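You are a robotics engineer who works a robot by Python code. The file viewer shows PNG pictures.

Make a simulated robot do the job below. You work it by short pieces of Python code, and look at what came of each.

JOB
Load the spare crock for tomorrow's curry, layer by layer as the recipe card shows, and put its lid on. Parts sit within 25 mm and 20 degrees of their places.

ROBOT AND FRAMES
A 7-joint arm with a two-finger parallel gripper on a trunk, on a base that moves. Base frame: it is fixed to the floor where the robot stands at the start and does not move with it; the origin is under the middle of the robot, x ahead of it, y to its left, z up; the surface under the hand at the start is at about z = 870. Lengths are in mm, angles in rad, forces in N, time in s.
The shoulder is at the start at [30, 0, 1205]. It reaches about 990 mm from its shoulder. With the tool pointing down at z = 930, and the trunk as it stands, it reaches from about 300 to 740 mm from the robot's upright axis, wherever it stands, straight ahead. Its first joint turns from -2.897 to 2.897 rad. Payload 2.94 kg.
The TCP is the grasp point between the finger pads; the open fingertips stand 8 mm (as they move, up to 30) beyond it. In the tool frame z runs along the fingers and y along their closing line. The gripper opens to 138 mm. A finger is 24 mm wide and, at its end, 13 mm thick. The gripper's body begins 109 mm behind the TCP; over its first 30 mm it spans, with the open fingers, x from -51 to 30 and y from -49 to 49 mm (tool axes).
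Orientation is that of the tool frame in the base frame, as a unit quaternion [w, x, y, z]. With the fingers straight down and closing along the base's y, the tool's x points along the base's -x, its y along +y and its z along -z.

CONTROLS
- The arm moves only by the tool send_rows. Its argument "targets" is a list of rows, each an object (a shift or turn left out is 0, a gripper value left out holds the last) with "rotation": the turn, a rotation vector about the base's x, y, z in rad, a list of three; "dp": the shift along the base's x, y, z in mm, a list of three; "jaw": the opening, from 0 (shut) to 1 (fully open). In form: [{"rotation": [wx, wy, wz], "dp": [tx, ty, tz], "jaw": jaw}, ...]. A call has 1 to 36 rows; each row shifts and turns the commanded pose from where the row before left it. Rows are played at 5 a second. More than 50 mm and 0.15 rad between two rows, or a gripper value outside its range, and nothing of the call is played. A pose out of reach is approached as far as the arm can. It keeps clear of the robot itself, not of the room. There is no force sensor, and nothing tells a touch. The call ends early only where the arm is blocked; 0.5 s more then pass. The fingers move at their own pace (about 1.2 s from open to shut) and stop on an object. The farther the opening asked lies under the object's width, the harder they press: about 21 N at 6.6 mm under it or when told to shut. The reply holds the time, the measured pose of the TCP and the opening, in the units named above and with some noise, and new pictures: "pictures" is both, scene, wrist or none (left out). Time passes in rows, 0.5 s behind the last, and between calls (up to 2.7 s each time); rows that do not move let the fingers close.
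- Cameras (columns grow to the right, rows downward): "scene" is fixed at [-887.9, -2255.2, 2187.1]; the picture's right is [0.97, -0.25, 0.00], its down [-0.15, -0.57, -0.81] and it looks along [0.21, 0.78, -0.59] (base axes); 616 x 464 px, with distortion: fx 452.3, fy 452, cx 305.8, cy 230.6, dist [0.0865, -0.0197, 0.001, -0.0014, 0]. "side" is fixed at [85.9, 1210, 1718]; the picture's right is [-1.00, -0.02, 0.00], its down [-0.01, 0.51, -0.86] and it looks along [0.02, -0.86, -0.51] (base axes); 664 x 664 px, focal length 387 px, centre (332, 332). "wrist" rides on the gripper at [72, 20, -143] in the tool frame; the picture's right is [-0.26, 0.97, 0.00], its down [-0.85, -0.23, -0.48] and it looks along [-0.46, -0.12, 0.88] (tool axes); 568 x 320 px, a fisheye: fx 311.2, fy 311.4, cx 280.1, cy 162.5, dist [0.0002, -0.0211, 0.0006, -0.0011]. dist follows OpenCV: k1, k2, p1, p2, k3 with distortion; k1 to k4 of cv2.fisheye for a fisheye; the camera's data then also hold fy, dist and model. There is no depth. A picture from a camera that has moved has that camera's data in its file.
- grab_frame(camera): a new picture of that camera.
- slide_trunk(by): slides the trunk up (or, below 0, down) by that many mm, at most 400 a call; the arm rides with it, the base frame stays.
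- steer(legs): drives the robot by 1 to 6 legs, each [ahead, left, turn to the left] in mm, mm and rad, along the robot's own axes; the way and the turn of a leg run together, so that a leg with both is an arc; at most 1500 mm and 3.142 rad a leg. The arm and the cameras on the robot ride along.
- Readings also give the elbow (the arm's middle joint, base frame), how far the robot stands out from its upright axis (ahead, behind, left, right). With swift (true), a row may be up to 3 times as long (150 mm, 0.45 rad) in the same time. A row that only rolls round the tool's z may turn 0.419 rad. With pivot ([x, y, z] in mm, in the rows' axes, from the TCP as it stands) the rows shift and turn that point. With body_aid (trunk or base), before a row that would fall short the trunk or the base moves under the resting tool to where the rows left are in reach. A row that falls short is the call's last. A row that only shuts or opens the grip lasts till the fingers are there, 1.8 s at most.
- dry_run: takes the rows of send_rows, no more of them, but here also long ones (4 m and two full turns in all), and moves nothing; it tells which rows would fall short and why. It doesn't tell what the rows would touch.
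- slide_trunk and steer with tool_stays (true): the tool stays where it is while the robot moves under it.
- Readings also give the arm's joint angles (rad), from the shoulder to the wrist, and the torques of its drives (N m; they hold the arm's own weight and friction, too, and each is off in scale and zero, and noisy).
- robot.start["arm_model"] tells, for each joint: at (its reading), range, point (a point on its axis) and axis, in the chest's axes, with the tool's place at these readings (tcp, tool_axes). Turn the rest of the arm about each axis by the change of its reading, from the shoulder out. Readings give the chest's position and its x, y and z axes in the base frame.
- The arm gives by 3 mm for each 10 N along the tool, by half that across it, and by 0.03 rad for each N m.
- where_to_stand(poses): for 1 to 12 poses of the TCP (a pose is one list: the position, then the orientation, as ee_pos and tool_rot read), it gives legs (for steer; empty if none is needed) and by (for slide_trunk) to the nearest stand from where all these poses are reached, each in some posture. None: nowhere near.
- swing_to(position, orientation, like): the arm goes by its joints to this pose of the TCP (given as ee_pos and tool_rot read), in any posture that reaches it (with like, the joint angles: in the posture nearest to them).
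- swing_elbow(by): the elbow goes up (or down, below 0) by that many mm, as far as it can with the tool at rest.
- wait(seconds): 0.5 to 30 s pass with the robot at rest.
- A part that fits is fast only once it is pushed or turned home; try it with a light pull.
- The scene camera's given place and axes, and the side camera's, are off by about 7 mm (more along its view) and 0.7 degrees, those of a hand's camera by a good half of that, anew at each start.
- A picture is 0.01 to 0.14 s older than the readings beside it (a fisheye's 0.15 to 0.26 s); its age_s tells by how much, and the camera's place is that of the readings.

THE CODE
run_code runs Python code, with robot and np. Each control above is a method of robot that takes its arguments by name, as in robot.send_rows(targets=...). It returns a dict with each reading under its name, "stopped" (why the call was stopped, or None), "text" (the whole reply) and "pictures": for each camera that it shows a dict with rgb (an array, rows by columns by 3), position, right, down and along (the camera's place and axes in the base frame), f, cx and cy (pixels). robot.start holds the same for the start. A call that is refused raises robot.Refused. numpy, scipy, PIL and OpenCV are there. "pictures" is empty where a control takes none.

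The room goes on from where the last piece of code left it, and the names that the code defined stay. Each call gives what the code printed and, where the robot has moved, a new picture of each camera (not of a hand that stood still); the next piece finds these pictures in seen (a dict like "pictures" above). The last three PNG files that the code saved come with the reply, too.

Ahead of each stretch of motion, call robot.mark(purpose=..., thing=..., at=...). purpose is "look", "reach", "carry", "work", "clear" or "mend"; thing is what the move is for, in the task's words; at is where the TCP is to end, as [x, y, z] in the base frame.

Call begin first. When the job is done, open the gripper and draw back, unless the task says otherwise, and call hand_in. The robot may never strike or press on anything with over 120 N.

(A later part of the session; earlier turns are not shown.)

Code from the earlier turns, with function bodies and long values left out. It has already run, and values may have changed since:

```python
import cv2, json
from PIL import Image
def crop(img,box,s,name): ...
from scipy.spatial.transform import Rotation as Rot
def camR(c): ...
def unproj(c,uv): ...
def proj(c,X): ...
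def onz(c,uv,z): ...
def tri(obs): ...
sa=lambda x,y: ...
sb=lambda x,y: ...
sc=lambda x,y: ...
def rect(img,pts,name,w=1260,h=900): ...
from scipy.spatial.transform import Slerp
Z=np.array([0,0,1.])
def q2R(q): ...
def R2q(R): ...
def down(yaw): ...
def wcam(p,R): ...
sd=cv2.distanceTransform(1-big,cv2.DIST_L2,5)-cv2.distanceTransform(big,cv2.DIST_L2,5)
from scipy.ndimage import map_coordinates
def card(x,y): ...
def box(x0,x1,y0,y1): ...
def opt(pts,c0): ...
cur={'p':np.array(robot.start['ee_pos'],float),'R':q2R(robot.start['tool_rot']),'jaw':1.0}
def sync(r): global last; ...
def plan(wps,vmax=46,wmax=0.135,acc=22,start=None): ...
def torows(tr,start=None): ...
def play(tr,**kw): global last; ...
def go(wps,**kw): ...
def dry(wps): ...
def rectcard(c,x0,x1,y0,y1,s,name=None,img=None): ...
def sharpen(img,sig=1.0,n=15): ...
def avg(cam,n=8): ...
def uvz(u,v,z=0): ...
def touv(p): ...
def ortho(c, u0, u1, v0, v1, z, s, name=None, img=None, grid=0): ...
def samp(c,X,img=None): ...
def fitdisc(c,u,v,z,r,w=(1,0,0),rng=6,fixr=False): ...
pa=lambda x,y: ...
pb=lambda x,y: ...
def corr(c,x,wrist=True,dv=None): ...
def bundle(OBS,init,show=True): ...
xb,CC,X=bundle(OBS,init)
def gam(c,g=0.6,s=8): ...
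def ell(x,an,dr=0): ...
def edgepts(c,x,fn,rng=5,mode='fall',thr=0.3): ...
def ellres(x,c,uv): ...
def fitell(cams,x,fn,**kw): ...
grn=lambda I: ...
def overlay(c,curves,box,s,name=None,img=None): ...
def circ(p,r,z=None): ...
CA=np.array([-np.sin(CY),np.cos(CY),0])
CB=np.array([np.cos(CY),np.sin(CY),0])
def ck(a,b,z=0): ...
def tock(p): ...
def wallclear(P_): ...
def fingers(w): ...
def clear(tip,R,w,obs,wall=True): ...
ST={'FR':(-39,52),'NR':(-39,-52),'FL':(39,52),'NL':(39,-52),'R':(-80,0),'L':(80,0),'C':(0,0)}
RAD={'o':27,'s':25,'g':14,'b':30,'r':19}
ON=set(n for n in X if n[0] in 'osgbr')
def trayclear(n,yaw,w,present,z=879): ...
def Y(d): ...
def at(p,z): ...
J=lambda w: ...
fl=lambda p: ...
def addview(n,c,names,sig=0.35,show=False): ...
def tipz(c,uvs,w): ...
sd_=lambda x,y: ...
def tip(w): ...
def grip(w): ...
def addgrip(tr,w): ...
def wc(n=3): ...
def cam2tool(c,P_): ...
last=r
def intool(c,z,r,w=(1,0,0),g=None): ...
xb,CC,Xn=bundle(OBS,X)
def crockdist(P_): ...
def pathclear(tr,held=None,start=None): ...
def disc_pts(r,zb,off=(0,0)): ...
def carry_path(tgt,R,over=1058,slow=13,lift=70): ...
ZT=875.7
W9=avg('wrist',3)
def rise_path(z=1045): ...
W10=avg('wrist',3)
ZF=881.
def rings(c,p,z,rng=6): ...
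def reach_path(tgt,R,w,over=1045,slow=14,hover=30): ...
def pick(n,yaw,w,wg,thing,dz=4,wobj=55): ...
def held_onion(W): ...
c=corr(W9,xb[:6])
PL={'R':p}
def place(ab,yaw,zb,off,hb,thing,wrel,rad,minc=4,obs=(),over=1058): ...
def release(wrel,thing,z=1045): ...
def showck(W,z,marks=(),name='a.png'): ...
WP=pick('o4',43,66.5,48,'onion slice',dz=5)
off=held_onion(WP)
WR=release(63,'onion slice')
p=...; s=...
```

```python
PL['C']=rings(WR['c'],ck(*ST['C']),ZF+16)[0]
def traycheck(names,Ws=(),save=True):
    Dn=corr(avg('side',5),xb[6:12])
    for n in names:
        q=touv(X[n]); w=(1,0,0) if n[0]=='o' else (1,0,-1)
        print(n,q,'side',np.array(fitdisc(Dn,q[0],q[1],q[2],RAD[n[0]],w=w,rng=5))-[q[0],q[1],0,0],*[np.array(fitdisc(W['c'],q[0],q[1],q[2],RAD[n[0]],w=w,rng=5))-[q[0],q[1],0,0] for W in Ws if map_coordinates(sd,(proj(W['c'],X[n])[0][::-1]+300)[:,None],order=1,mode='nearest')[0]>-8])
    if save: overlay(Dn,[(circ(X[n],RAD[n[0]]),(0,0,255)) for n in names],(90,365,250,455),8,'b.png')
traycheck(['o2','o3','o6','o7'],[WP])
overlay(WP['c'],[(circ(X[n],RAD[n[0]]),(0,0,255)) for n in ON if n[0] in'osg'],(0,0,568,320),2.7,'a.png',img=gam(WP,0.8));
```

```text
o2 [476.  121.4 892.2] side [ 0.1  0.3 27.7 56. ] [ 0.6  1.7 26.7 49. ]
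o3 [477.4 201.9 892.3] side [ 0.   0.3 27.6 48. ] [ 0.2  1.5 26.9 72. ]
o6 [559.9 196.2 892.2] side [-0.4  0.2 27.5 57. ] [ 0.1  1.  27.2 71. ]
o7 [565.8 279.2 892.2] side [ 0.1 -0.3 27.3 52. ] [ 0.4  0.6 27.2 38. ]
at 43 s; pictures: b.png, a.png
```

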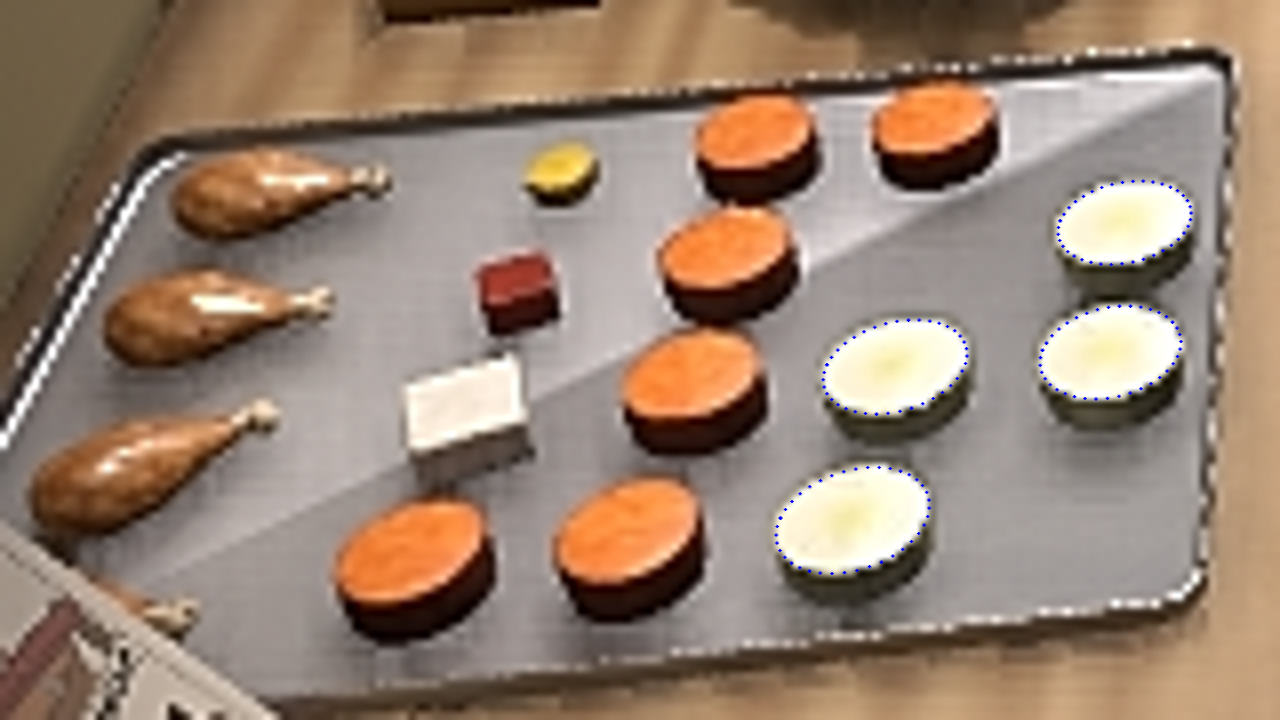

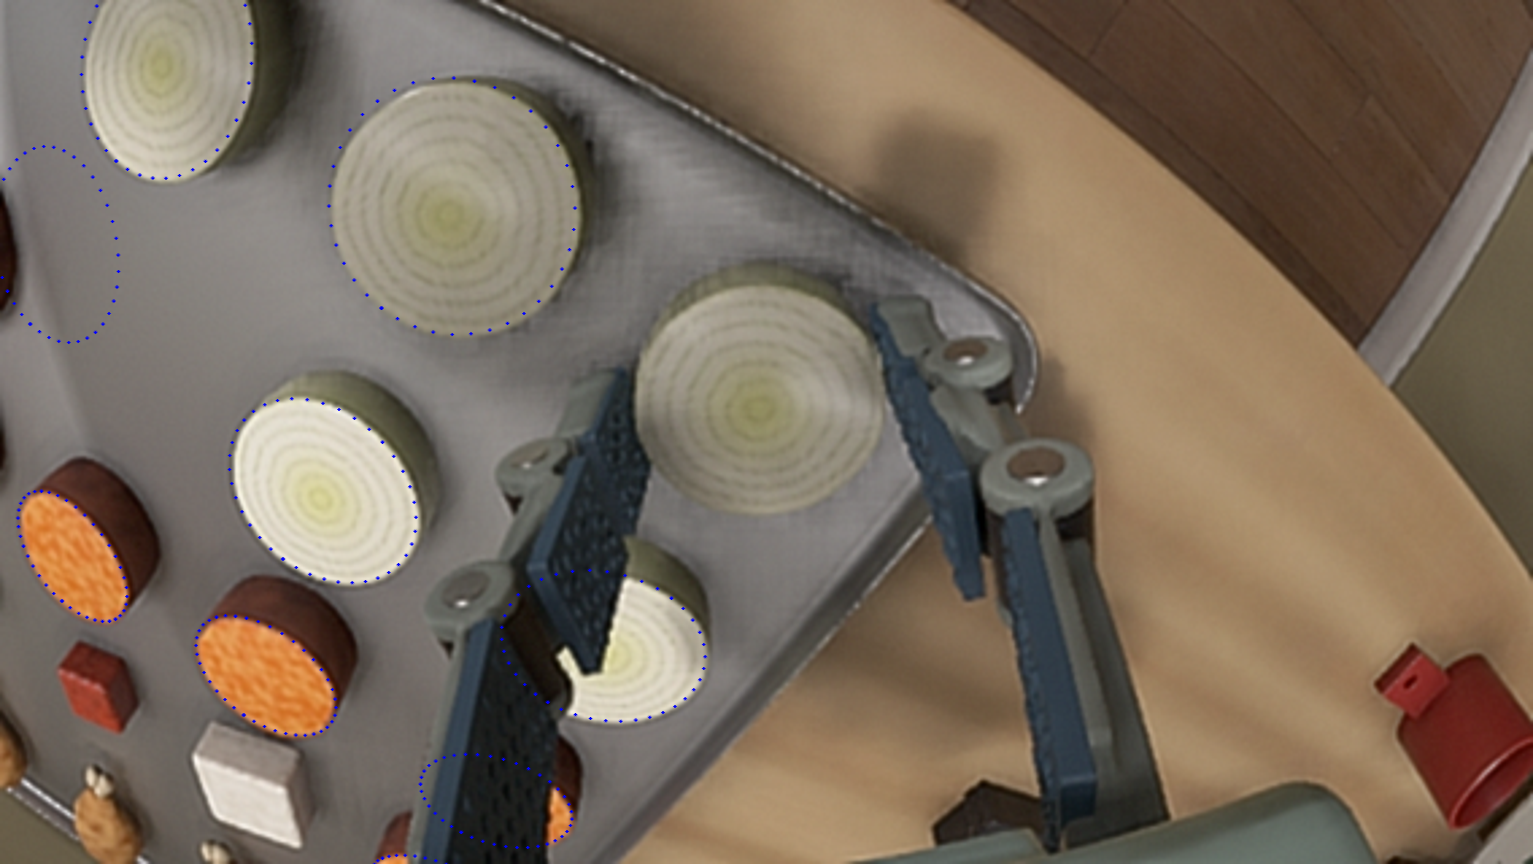

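```python
ON.discard('o8')
ST.update(FR=(-39,53),NR=(-39,-53),FL=(39,53),NL=(39,-53))
def bestyaw(k,z,w,obs,rng=range(-30,31,2),ab=None):
    p=ck(*(ST[k] if ab is None else ab),z); b=max((clear(p,Y(y),w,obs),y) for y in rng); print(k,'yaw',b[1],'clear',round(b[0],1)); return b[1]
def onion(n,yawp,k,w=68):
    global WP,WR,off
    WP=pick(n,yawp,w,48,'onion slice'); off=held_onion(WP)
    assert 53<last['grip_width']<57 and abs(off[0])<5
    obs=[(p,27.7) for p in PL.values()]; y=bestyaw(k,885,62,obs)
    place(ST[k],y,ZF,off,off[2]+16-0.3,'onion slice',62,27.7,obs=obs)
    WR=release(62,'onion slice')
    PL[k]=rings(WR['c'],ck(*ST[k]),ZF+16)[0]
    for j in PL:
        p,s=rings(WR['c'],PL[j],ZF+16); print(j,tock(p),s)
    showck(WR,ZF+16,[(circ(ck(*ST[j]),27),(0,0,255)) for j in ST])
print({y:round(trayclear('o7',y,68,ON)) for y in range(20,80,5)})
onion('o7',55,'NR')
```

```text
{20: -7, 25: -6, 30: -5, 35: -4, 40: -2, 45: 0, 50: 3, 55: 5, 60: 8, 65: 6, 70: 6, 75: 6}
clear (25.9, 5) tray 5.4
t 46.6 rows 17 pos [500.6, 383.3, 908.8] err [-0.8  0.3  0.8] rot [0.001, -0.002, -0.002] w 55.3 stop None
in hand [-0.8 -0.1 18.4] 13.9 cam-based hand error [-0.7 -0.5 -2.1]
NR yaw 8 clear 7.0
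clear (8.4, 19) (28.5, 11) fingers 6.6
t 51.1 rows 20 pos [548.4, -154.6, 917.4] err [-0.5  2.   1.9] rot [-0.002, -0.002, 0.005] w 55.3 stop None
t 53.2 rows 7 pos [553.7, -147.6, 1046.6] err [0.7 3.2 1.6] rot [0.003, -0.004, 0.001] w 62.0 stop None
R [-74.8   2.1 897. ] 10.8
L [ 80.2  -0.8 897. ] 9.5
C [ -1.1  -0.4 897. ] 9.7
NR [-37.3 -52.2 897. ] 11.4
at 53 s; pictures: scene, wrist, side, a.png
```

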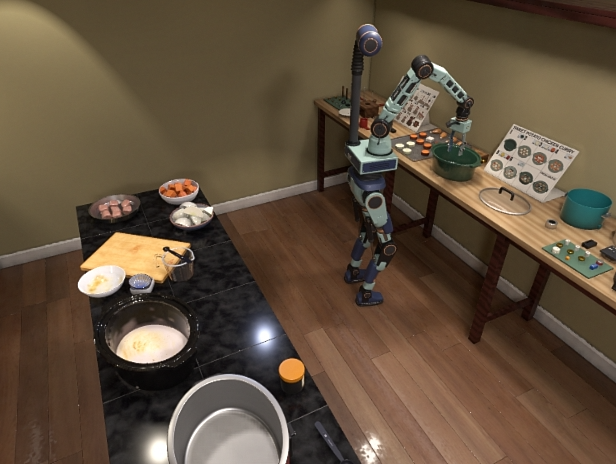

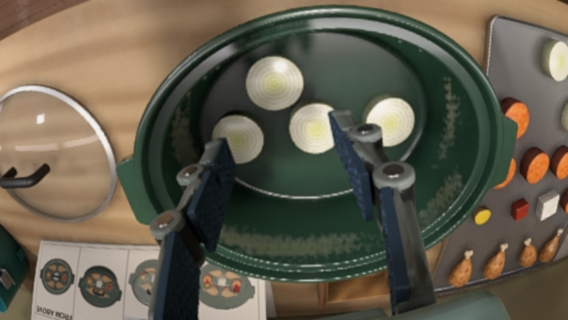

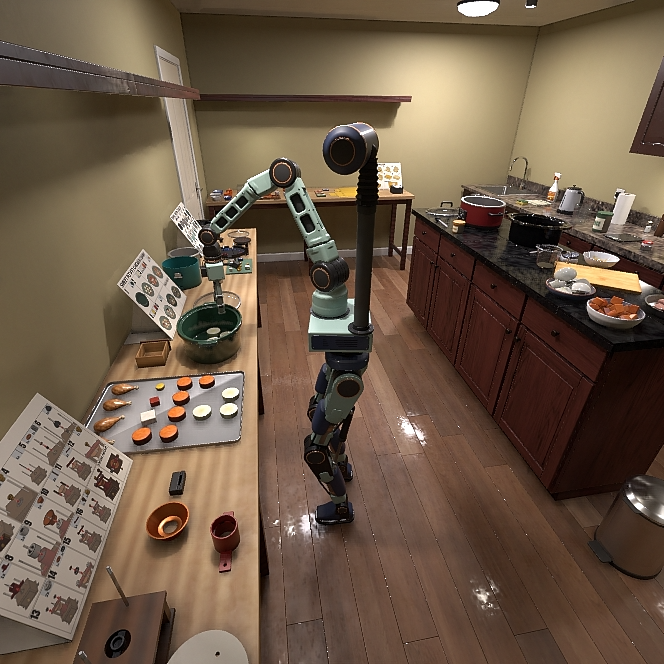

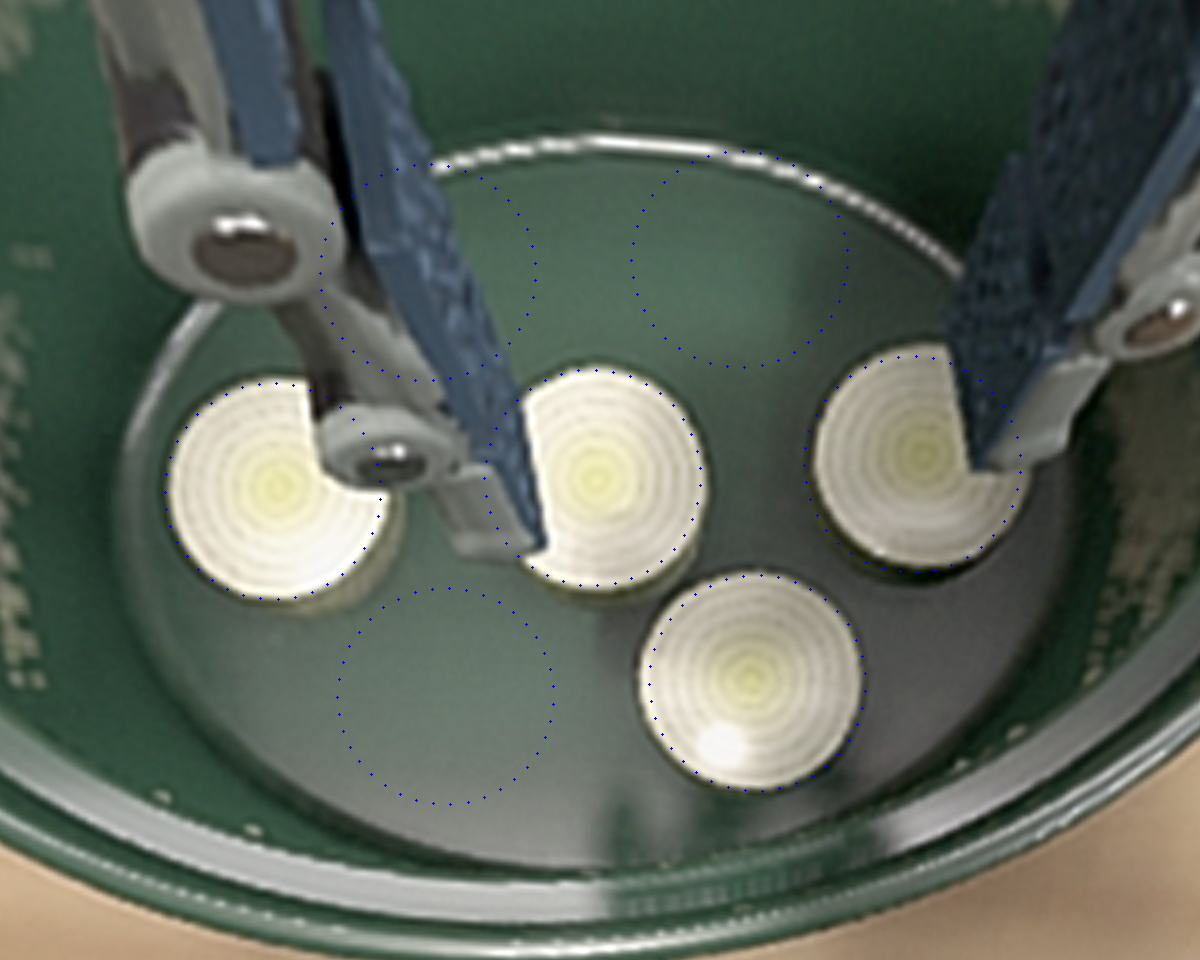

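```python
PL['R']=ck(-81.3,1.5,897); PL['C']=ck(0,-0.3,897)
def rings(c,p,z,rng=6):
    q=touv(p); rr=np.arange(3,25,0.35); aa=np.linspace(0,2*np.pi,48,endpoint=False)
    g=cv2.cvtColor(c['rgb'],cv2.COLOR_RGB2GRAY).astype(np.float32); hp=np.clip((g-cv2.GaussianBlur(g,(0,0),2))/(cv2.GaussianBlur(g,(0,0),2)+10),-.025,.025)
    I=c['rgb'].astype(int); okm=cv2.erode(((I[...,0]>I[...,2]+4)&(I[...,0]>70)&(I[...,0]>I[...,1]-6)).astype(np.uint8),np.ones((7,7),np.uint8)); hp*=okm
    def sc_(u,v):
        uv=proj(c,uvz(u+np.outer(np.cos(aa),rr).ravel(),v+np.outer(np.sin(aa),rr).ravel(),np.full(48*len(rr),z)))
        return map_coordinates(hp,[uv[:,1],uv[:,0]],order=1).reshape(48,-1).mean(0).std()
    b=max((sc_(q[0]+i,q[1]+j),q[0]+i,q[1]+j) for i in np.arange(-rng,rng+.1,.75) for j in np.arange(-rng,rng+.1,.75))
    b=max((sc_(b[1]+i,b[2]+j),b[1]+i,b[2]+j) for i in np.arange(-.6,.61,.2) for j in np.arange(-.6,.61,.2))
    return uvz(b[1],b[2],z),round(b[0]*1000,1)
for j in PL:
    p,s=rings(WR['c'],PL[j],ZF+16); print(j,tock(p),s)
print(held_onion(WP))
onion('o6',0,'FR')
```

```text
R [-83.2   2.2 897. ] 6.7
L [ 78.3   0.6 897. ] 6.1
C [ -1.3  -0.4 897. ] 6.0
NR [-37.3 -52.  897. ] 8.5
in hand [ 469.  -245.6   17.7] 0.0 cam-based hand error [-476.7  250.9  135.6]
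[ 469.  -245.6   17.7]
clear (22.4, 6) tray 44.6
t 57.6 rows 16 pos [511.9, 300.9, 910.1] err [0.3 0.5 2.1] rot [0.002, 0.0, -0.001] w 55.2 stop None
in hand [-0.2 -0.  18.5] 11.0 cam-based hand error [-1.3  1.2 -2.2]
FR yaw -8 clear 5.8
clear (8.4, 17) (26.8, 7) fingers 5.6
t 61.5 rows 18 pos [650.5, -129.3, 914.8] err [-2.   2.3 -0.8] rot [-0.0, 0.0, 0.006] w 55.2 stop None
t 63.6 rows 7 pos [646.9, -128.1, 1044.0] err [ 0.7  0.2 -1. ] rot [-0.0, 0.0, 0.002] w 61.9 stop None
R [-83.2   2.2 897. ] 10.3
L [ 78.3   0.8 897. ] 5.0
C [ -1.1  -0.5 897. ] 7.0
NR [-38.6 -50.5 897. ] 4.0
FR [-37.7  51.9 897. ] 9.6
at 64 s; pictures: scene, wrist, side, a.png
```

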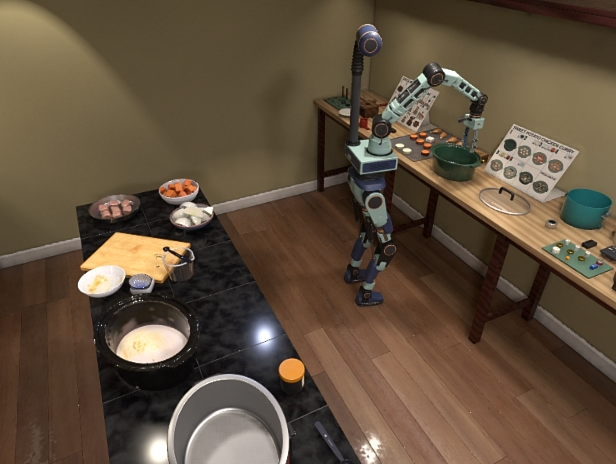

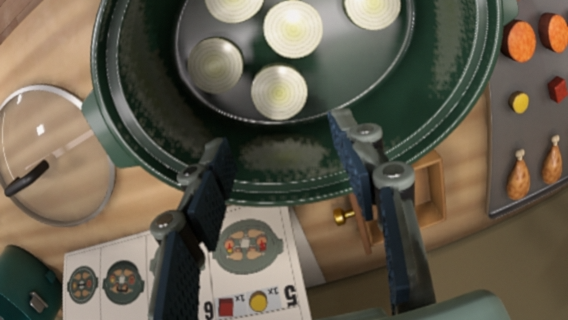

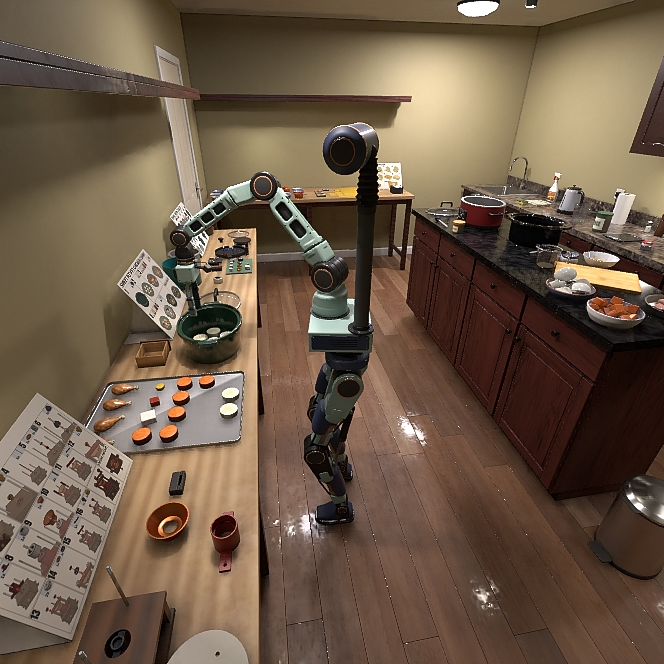

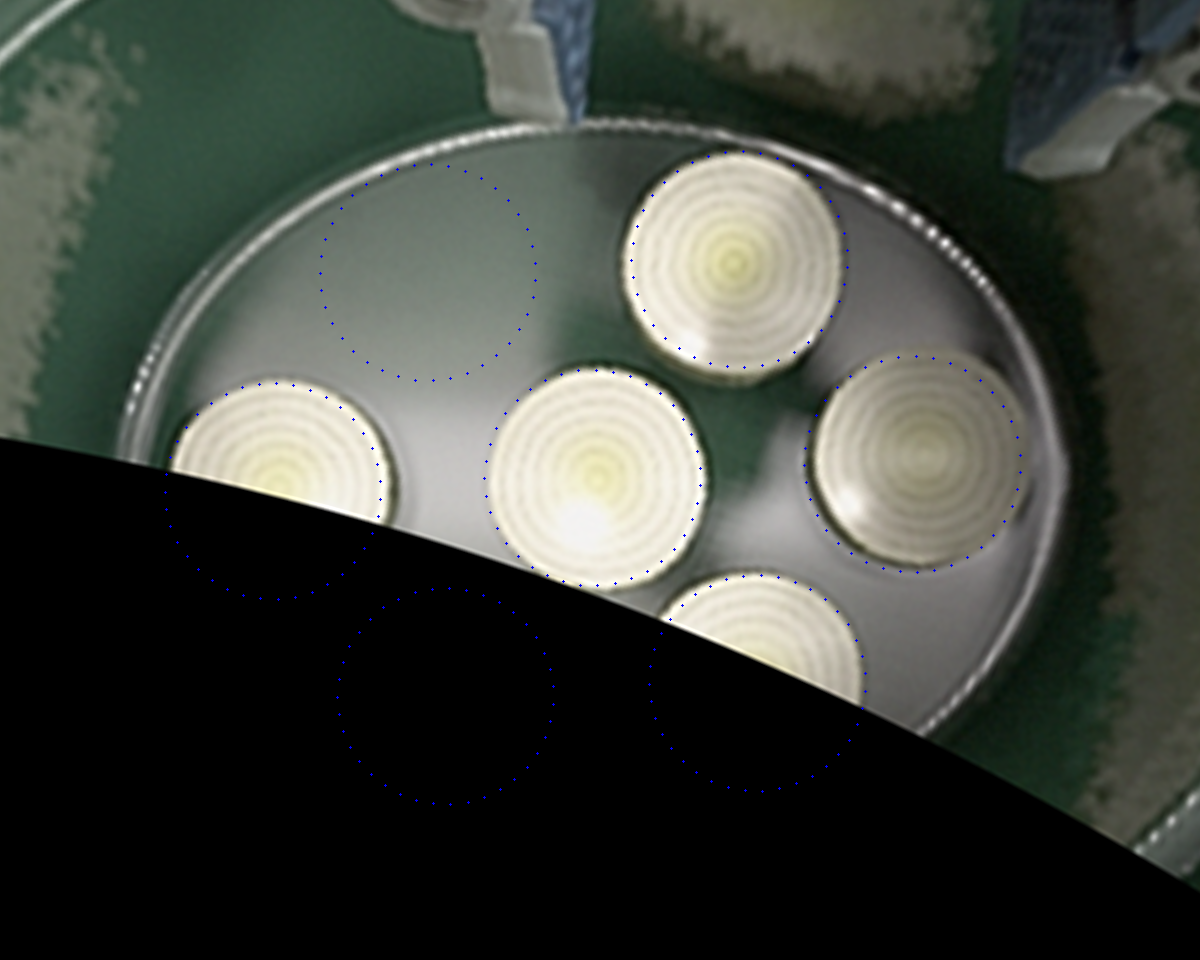

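```python
PL['R']=ck(-82.3,1.6,897); PL['L']=ck(79.3,0,897); PL['C']=ck(-0.5,-0.4,897); PL['NR']=ck(-37.6,-51.8,897)
ST.update(FL=(39.5,53),NL=(39.5,-53))
onion('o2',4,'FL')
```

```text
clear (19.9, 6) tray 5.9
t 67.9 rows 15 pos [441.4, 209.6, 908.4] err [-2.3 -1.3  0.4] rot [0.002, 0.0, -0.001] w 54.7 stop None
in hand [-2.3  0.1 17.5] 12.8 cam-based hand error [ 1.9  0.1 -1.2]
FL yaw 6 clear 4.9
clear (8.2, 14) (24.5, 5) fingers 4.9
t 71.4 rows 15 pos [629.6, -53.4, 913.7] err [-2.6  2.7 -0.9] rot [-0.002, 0.002, 0.003] w 54.7 stop None
t 73.5 rows 7 pos [627.5, -55.6, 1044.1] err [ 0.2  1.7 -0.9] rot [0.0, 0.0, 0.003] w 61.5 stop None
R [-82.6   2.9 897. ] 9.3
L [ 78.2   0.9 897. ] 7.7
C [ -1.1   0.1 897. ] 9.8
NR [-37.1 -51.2 897. ] 6.8
FR [-37.1  52.3 897. ] 9.3
FL [ 41.5  51.8 897. ] 8.6
at 73 s; pictures: scene, wrist, side, a.png
```

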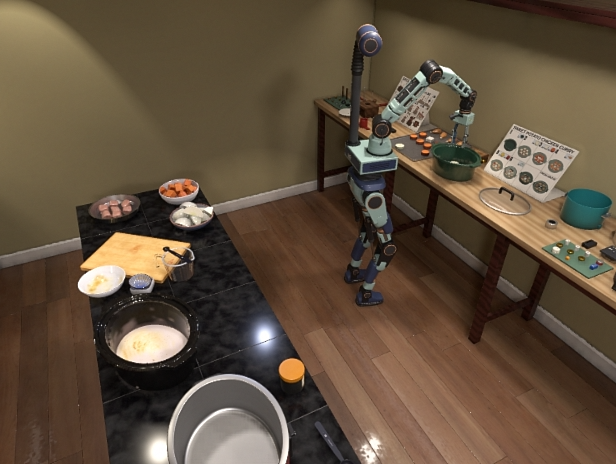

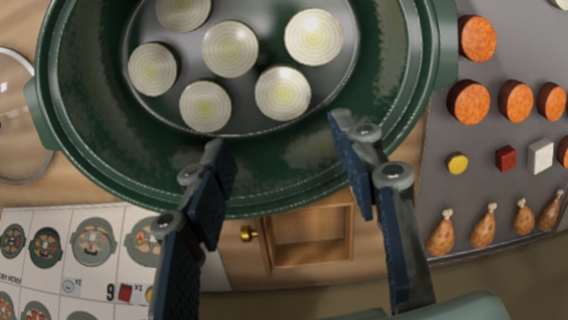

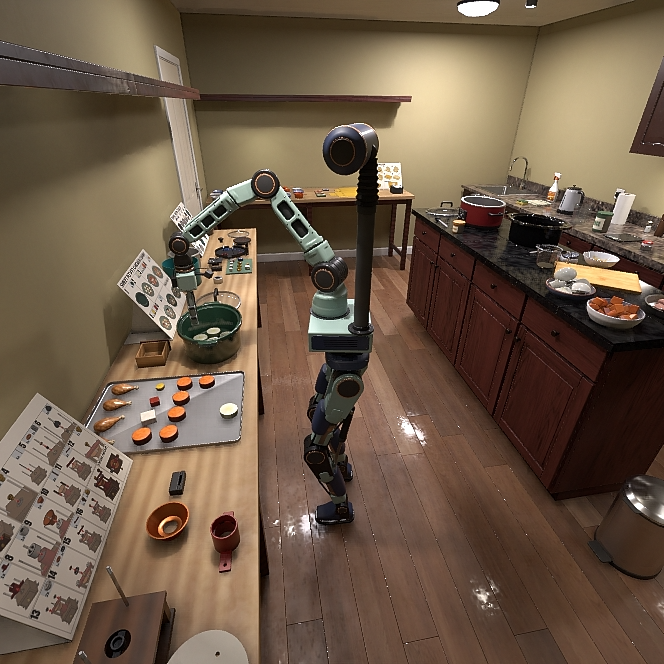

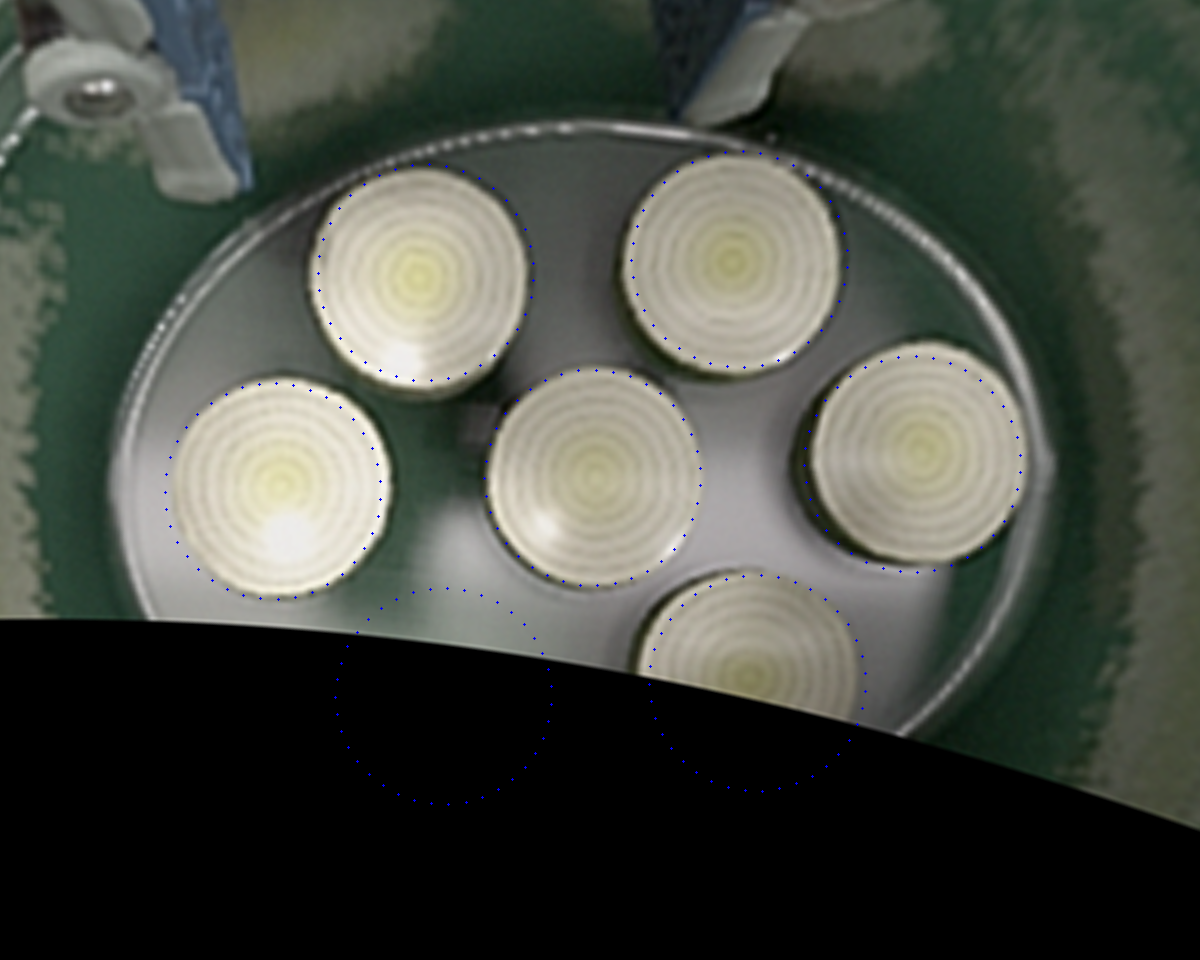

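```python
ST.update(NL=(38.7,-53))
onion('o3',-5,'NL')
```

```text
clear (22.4, 5) tray 22.4
t 77.2 rows 15 pos [432.1, 291.5, 909.0] err [2.6 1.3 1. ] rot [0.004, 0.0, -0.001] w 55.2 stop None
in hand [ 1.7 -0.  19. ] 11.2 cam-based hand error [-2.2  0.5 -2.7]
NL yaw -4 clear 4.4
clear (8.5, 16) (30.0, 8) fingers 4.4
t 81.1 rows 17 pos [533.4, -78.9, 915.6] err [ 0.3  1.6 -0.5] rot [0.0, 0.0, -0.002] w 55.2 stop None
t 83.2 rows 7 pos [537.2, -79.5, 1046.5] err [-0.9 -0.2  1.5] rot [0.0, 0.0, -0.002] w 61.9 stop None
R [-81.5   0.7 897. ] 3.1
L [ 79.3  -0.7 897. ] 4.5
C [  0.3  -1.3 897. ] 8.8
NR [-35.9 -52.7 897. ] 8.6
FR [-35.7  51.  897. ] 5.9
FL [ 42.8  50.3 897. ] 8.1
NL [ 40.2 -53.9 897. ] 8.8
at 83 s; pictures: scene, wrist, side, a.png
```

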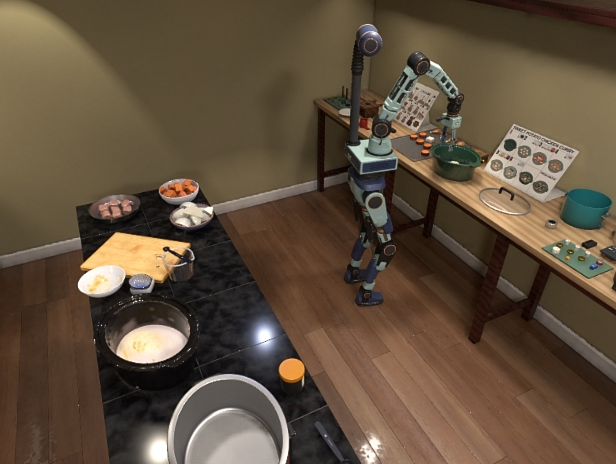

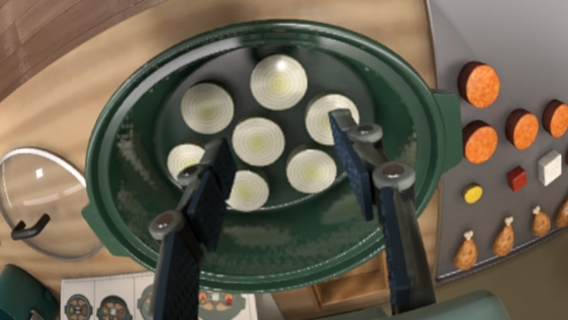

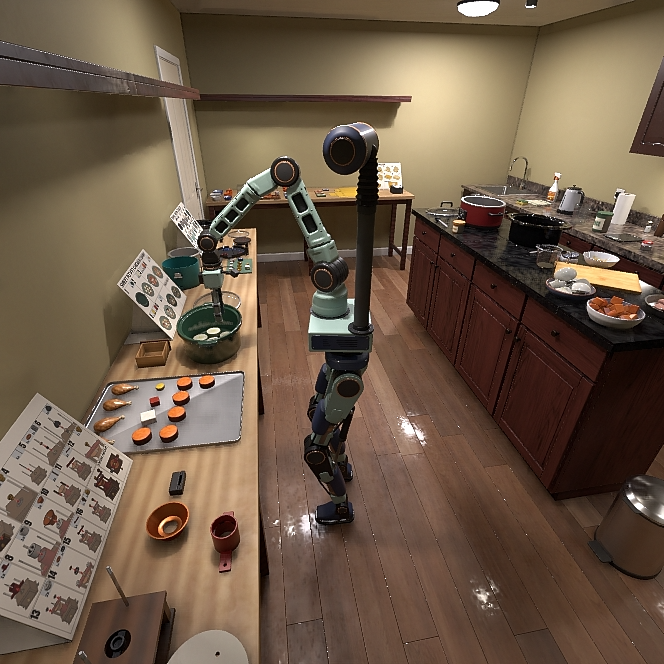

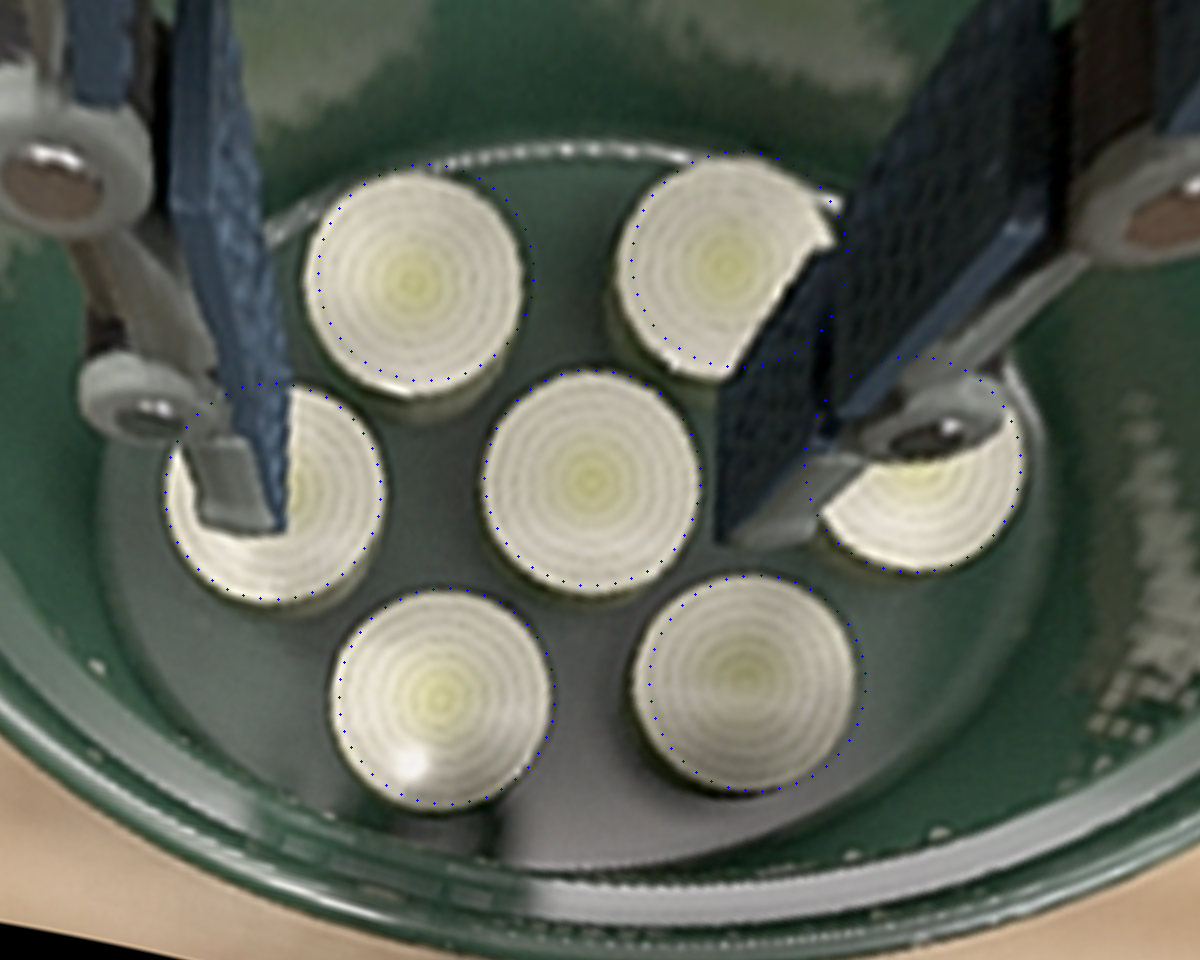

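```python
for k,v in dict(R=(-82,1.5),L=(79,0),C=(-0.3,-0.6),NR=(-36.7,-52),FR=(-36.6,51.7),FL=(42,51),NL=(39.5,-53.3)).items(): PL[k]=ck(*v,897)
WRo=WR
Dn=corr(avg('side',8),xb[6:12])
views=[CC['W0'],CC['W3'],CC['W7'],WR['c'],WP['c'],Dn]
ims=[ortho(c,680,760,80,230,896,5,grid=10,img=gam(c,0.9,8 if 'model' in c else 0)) for c in views]
Image.fromarray(np.vstack([np.hstack(ims[i:i+2]) for i in(0,2,4)])).save('a.png')
```

```text
at 83 s; pictures: a.png
```

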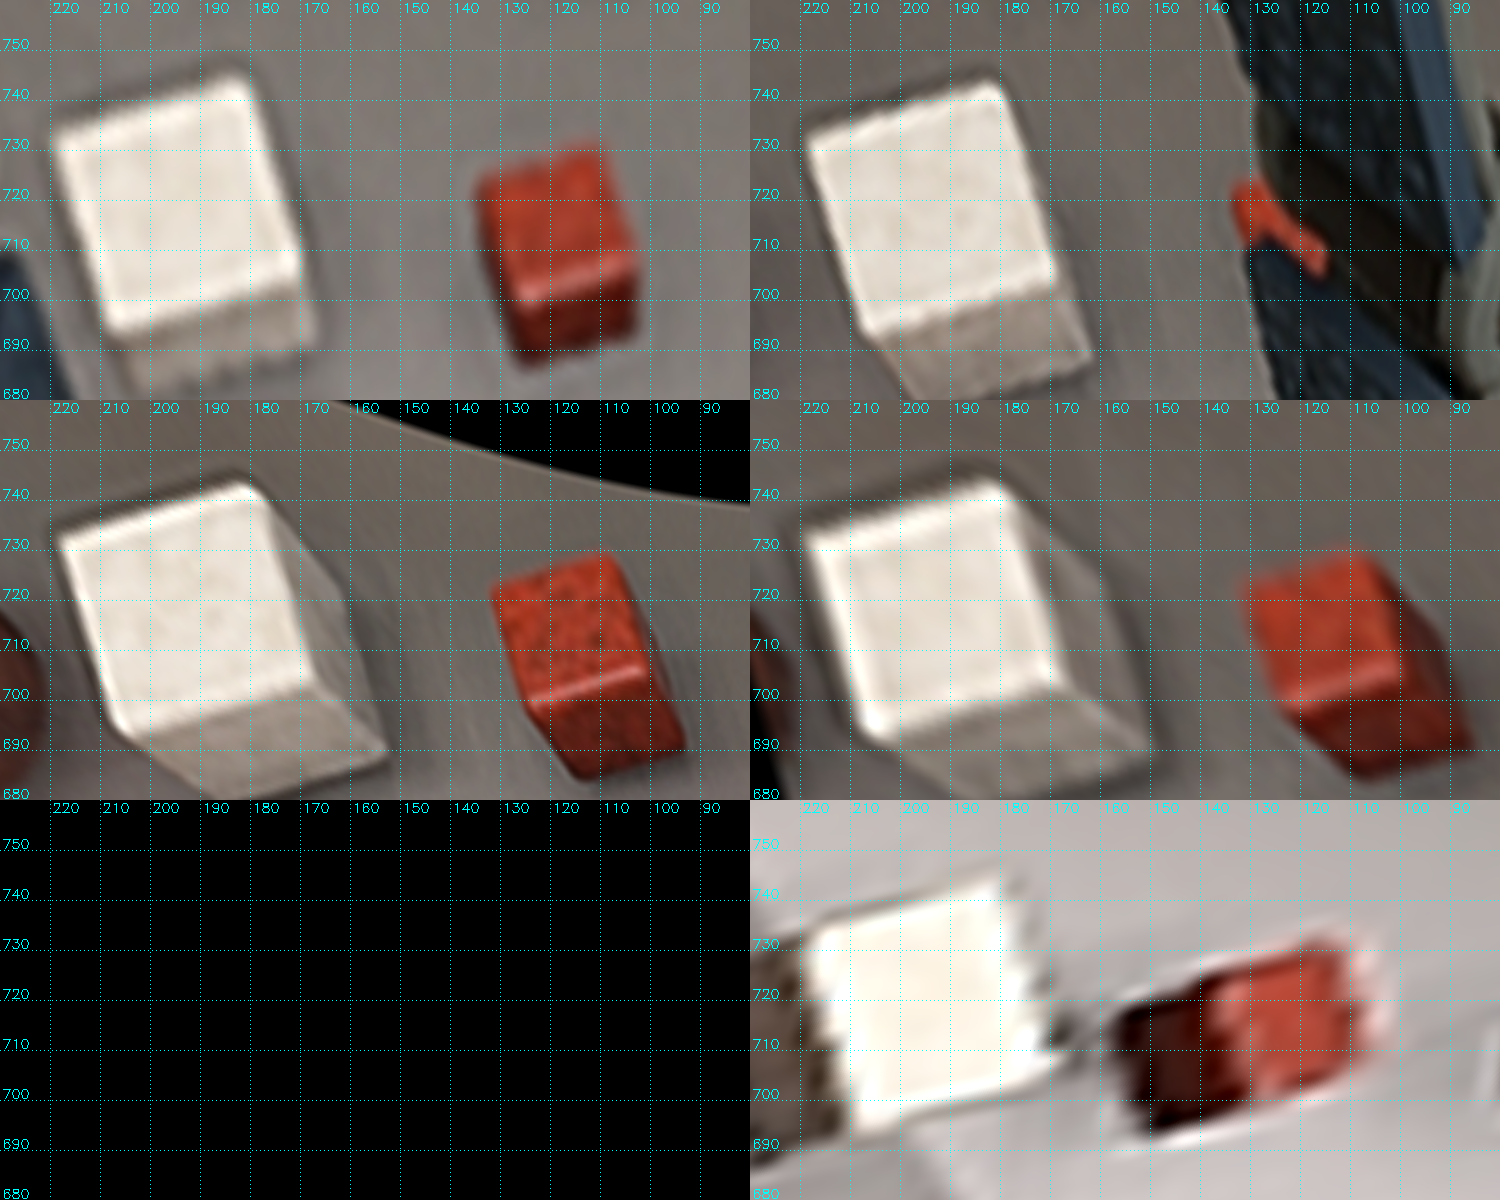

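```python
X['b']=uvz(718.1,194.2,896); X['r']=uvz(715.5,118.5,894)
Image.fromarray(np.vstack([ortho(c,340,440,-150,350,872,3,grid=20) for c in (CC['W0'],WP['c'],CC['W7'],Dn)])).save('a.png')
views=[CC['W0'],CC['W3'],WR['c'],Dn]
Image.fromarray(np.vstack([ortho(c,775,895,0,320,888,3.6,grid=20,img=gam(c,0.9,8 if 'model' in c else 0)) for c in views])).save('b.png')
```

```text
at 83 s; pictures: a.png, b.png
```

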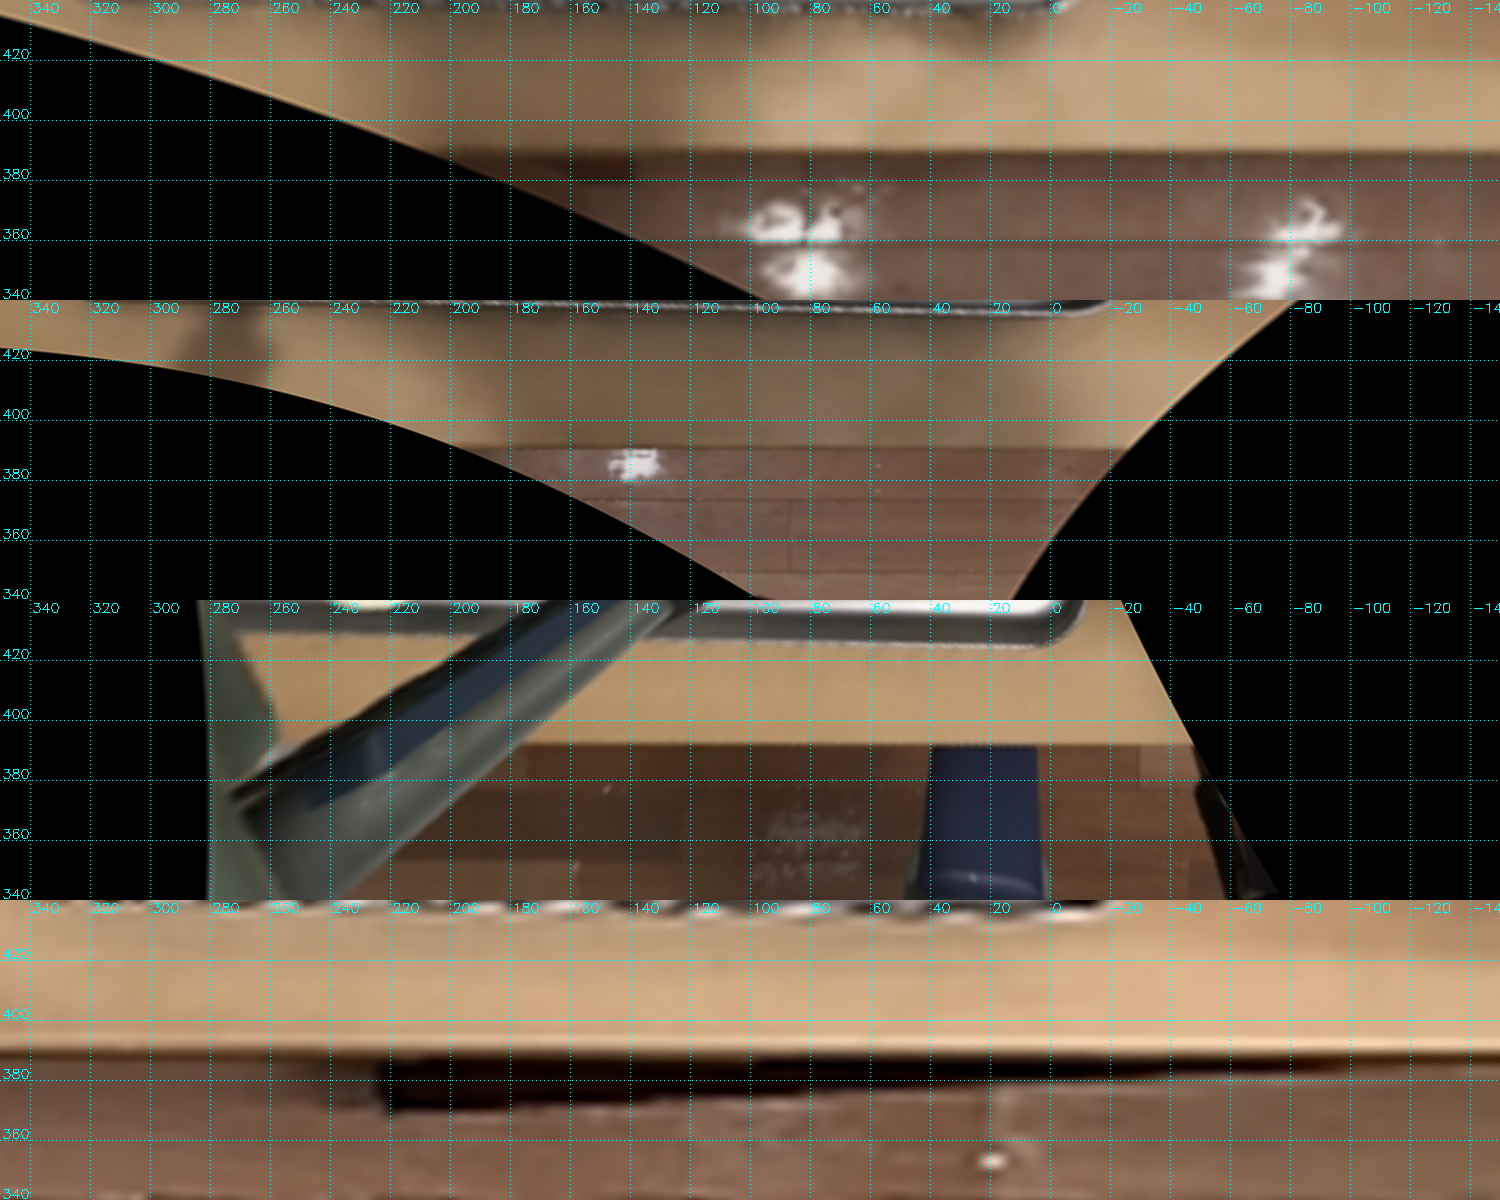

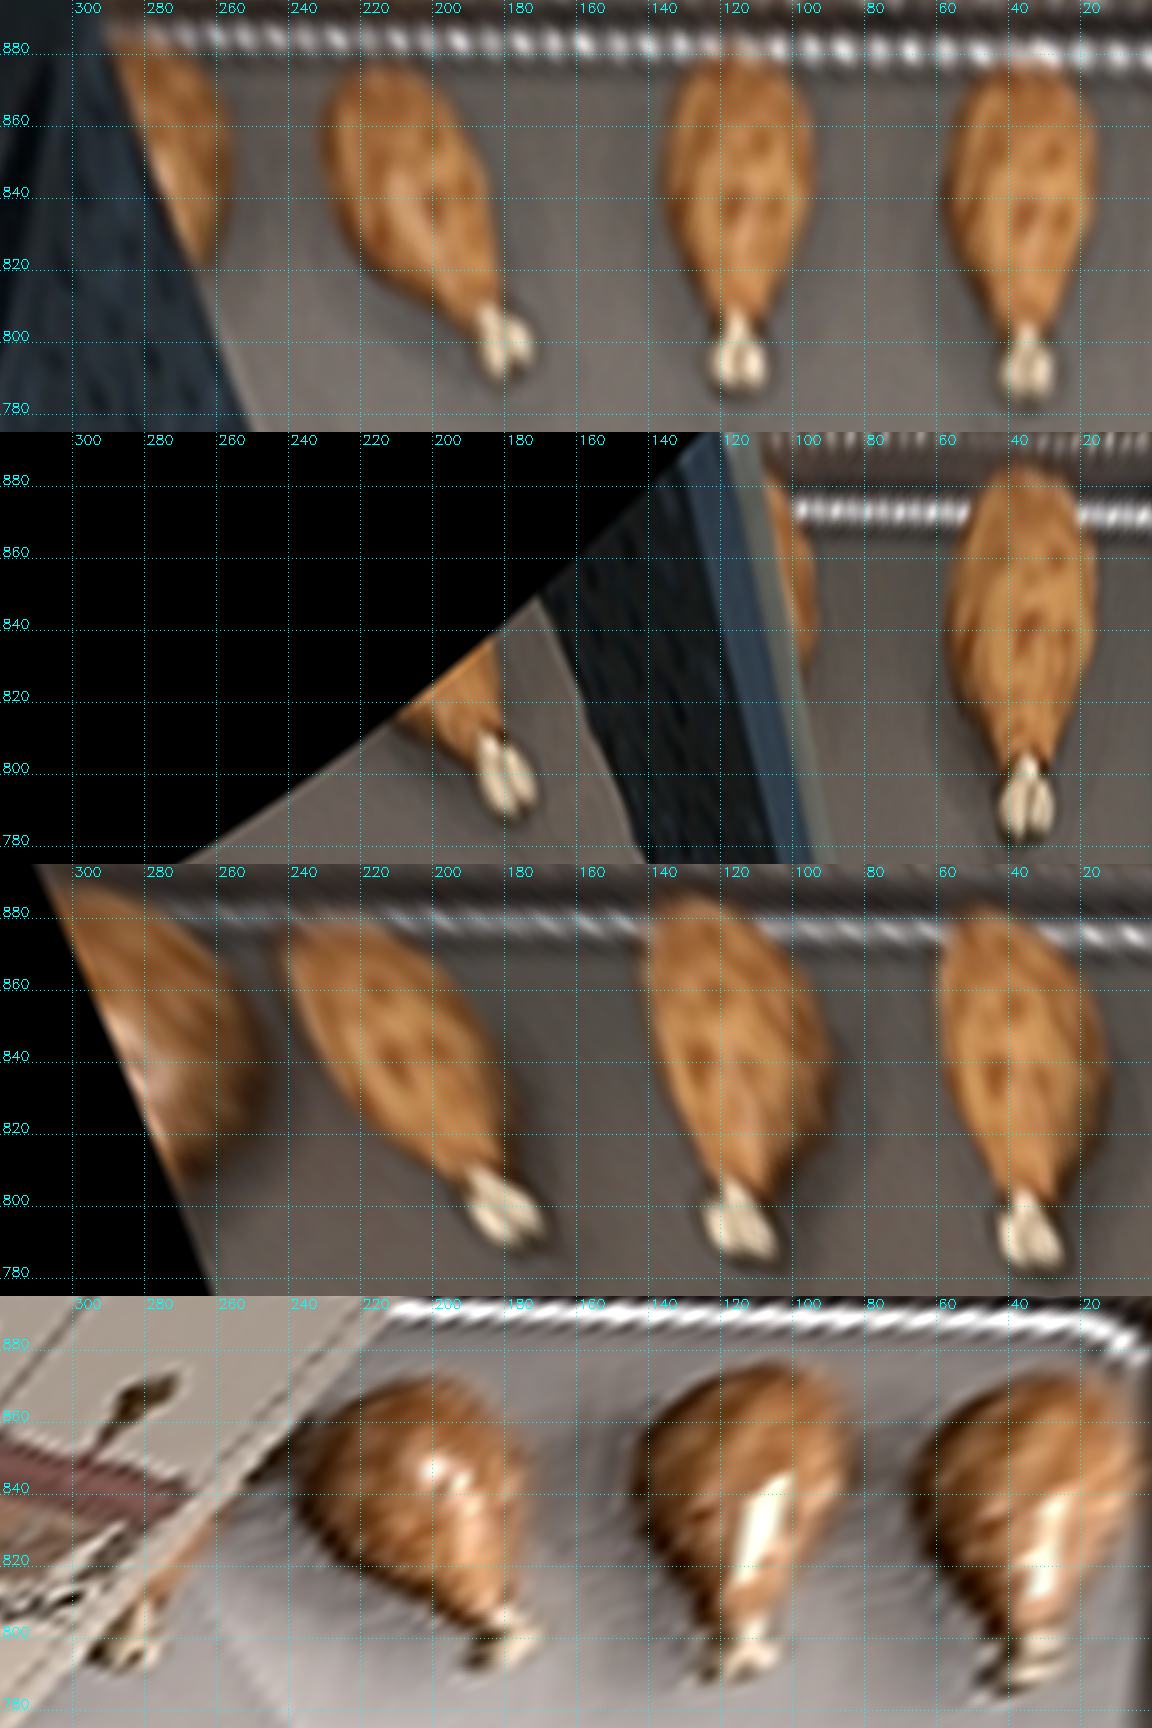

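```python
tgt=at(X['b'],ZT+4+tip(41))
robot.mark(purpose='reach',thing='white block',at=fl(tgt))
b=np.array(last['robot x, y, heading']); g=uvz(91,150)
before=np.array(last['ee_pos'])-cur['p']
r=robot.steer(legs=[[float(g[0]-b[0]),float(g[1]-b[1]),0]]); print(r['text']); j=cur['jaw']; sync(r)
print(touv(np.r_[r['robot x, y, heading'][:2],0]),touv(cur['p']),before)
W11=avg('wrist',5); W11['c']=corr(W11,xb[:6])
traycheck(['s1','s2','s3','s4','s5','s6','g'],[W11],save=False)
```

```text
clock: 85.9
ee_pos: [507.9, 150.5, 1045.7]
tool_rot: [-0.001, -0.081, 0.997, 0.0]
grip_width: 61.9
joint angles: [0.431, 0.349, 0.485, 2.028, -0.222, 0.817, 0.016]
joint torques: [1.0, -12.18, 1.81, -5.59, 0.08, 0.01, -0.07]
elbow: [234.0, 109.5, 1530.5]
trunk travel left (down, up): [-426.0, 28.0]
robot x, y, heading: [59.7, 161.2, -0.0]
stands out: [502.0, 283.0, 283.0, 283.0]
chest position: [58.8, 159.3, 1204.6]
chest axes: [[1.0, -0.0041, -0.0001], [0.0041, 1.0, 0.0002], [0.0001, -0.0002, 1.0]]
[ 89.7 146.7   0. ] [ 527.4   49.8 1045.7] [-0.9 -0.2  1.5]
s1 [560.8  41.9 895.8] side [-0.6 -0.7 23.8 53. ] [ 0.5 -2.9 24.5 67. ]
s2 [634.7  38.9 895.8] side [ 0.7 -0.5 24.7 41. ] [ 0.7 -2.9 24.6 69. ]
s3 [634.8 116.2 895.8] side [ 0.2 -0.  24.1 57. ] [ 0.6  1.5 28.8 29. ]
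s4 [635.8 193.8 895.8] side [-0.3 -0.6 25.3 47. ]
s5 [644.8 276.  895.8] side [-0.2 -0.5 24.8 37. ] [ 0.5 -2.6 24.6 71. ]
s6 [720.1 273.6 895.8] side [-0.  -0.5 24.7 53. ]
g [717.1  36.8 885.5] side [-0.5  0.5 13.7 42. ] [ 0.2 -2.9 14.  57. ]
at 86 s; pictures: scene, wrist, side
```

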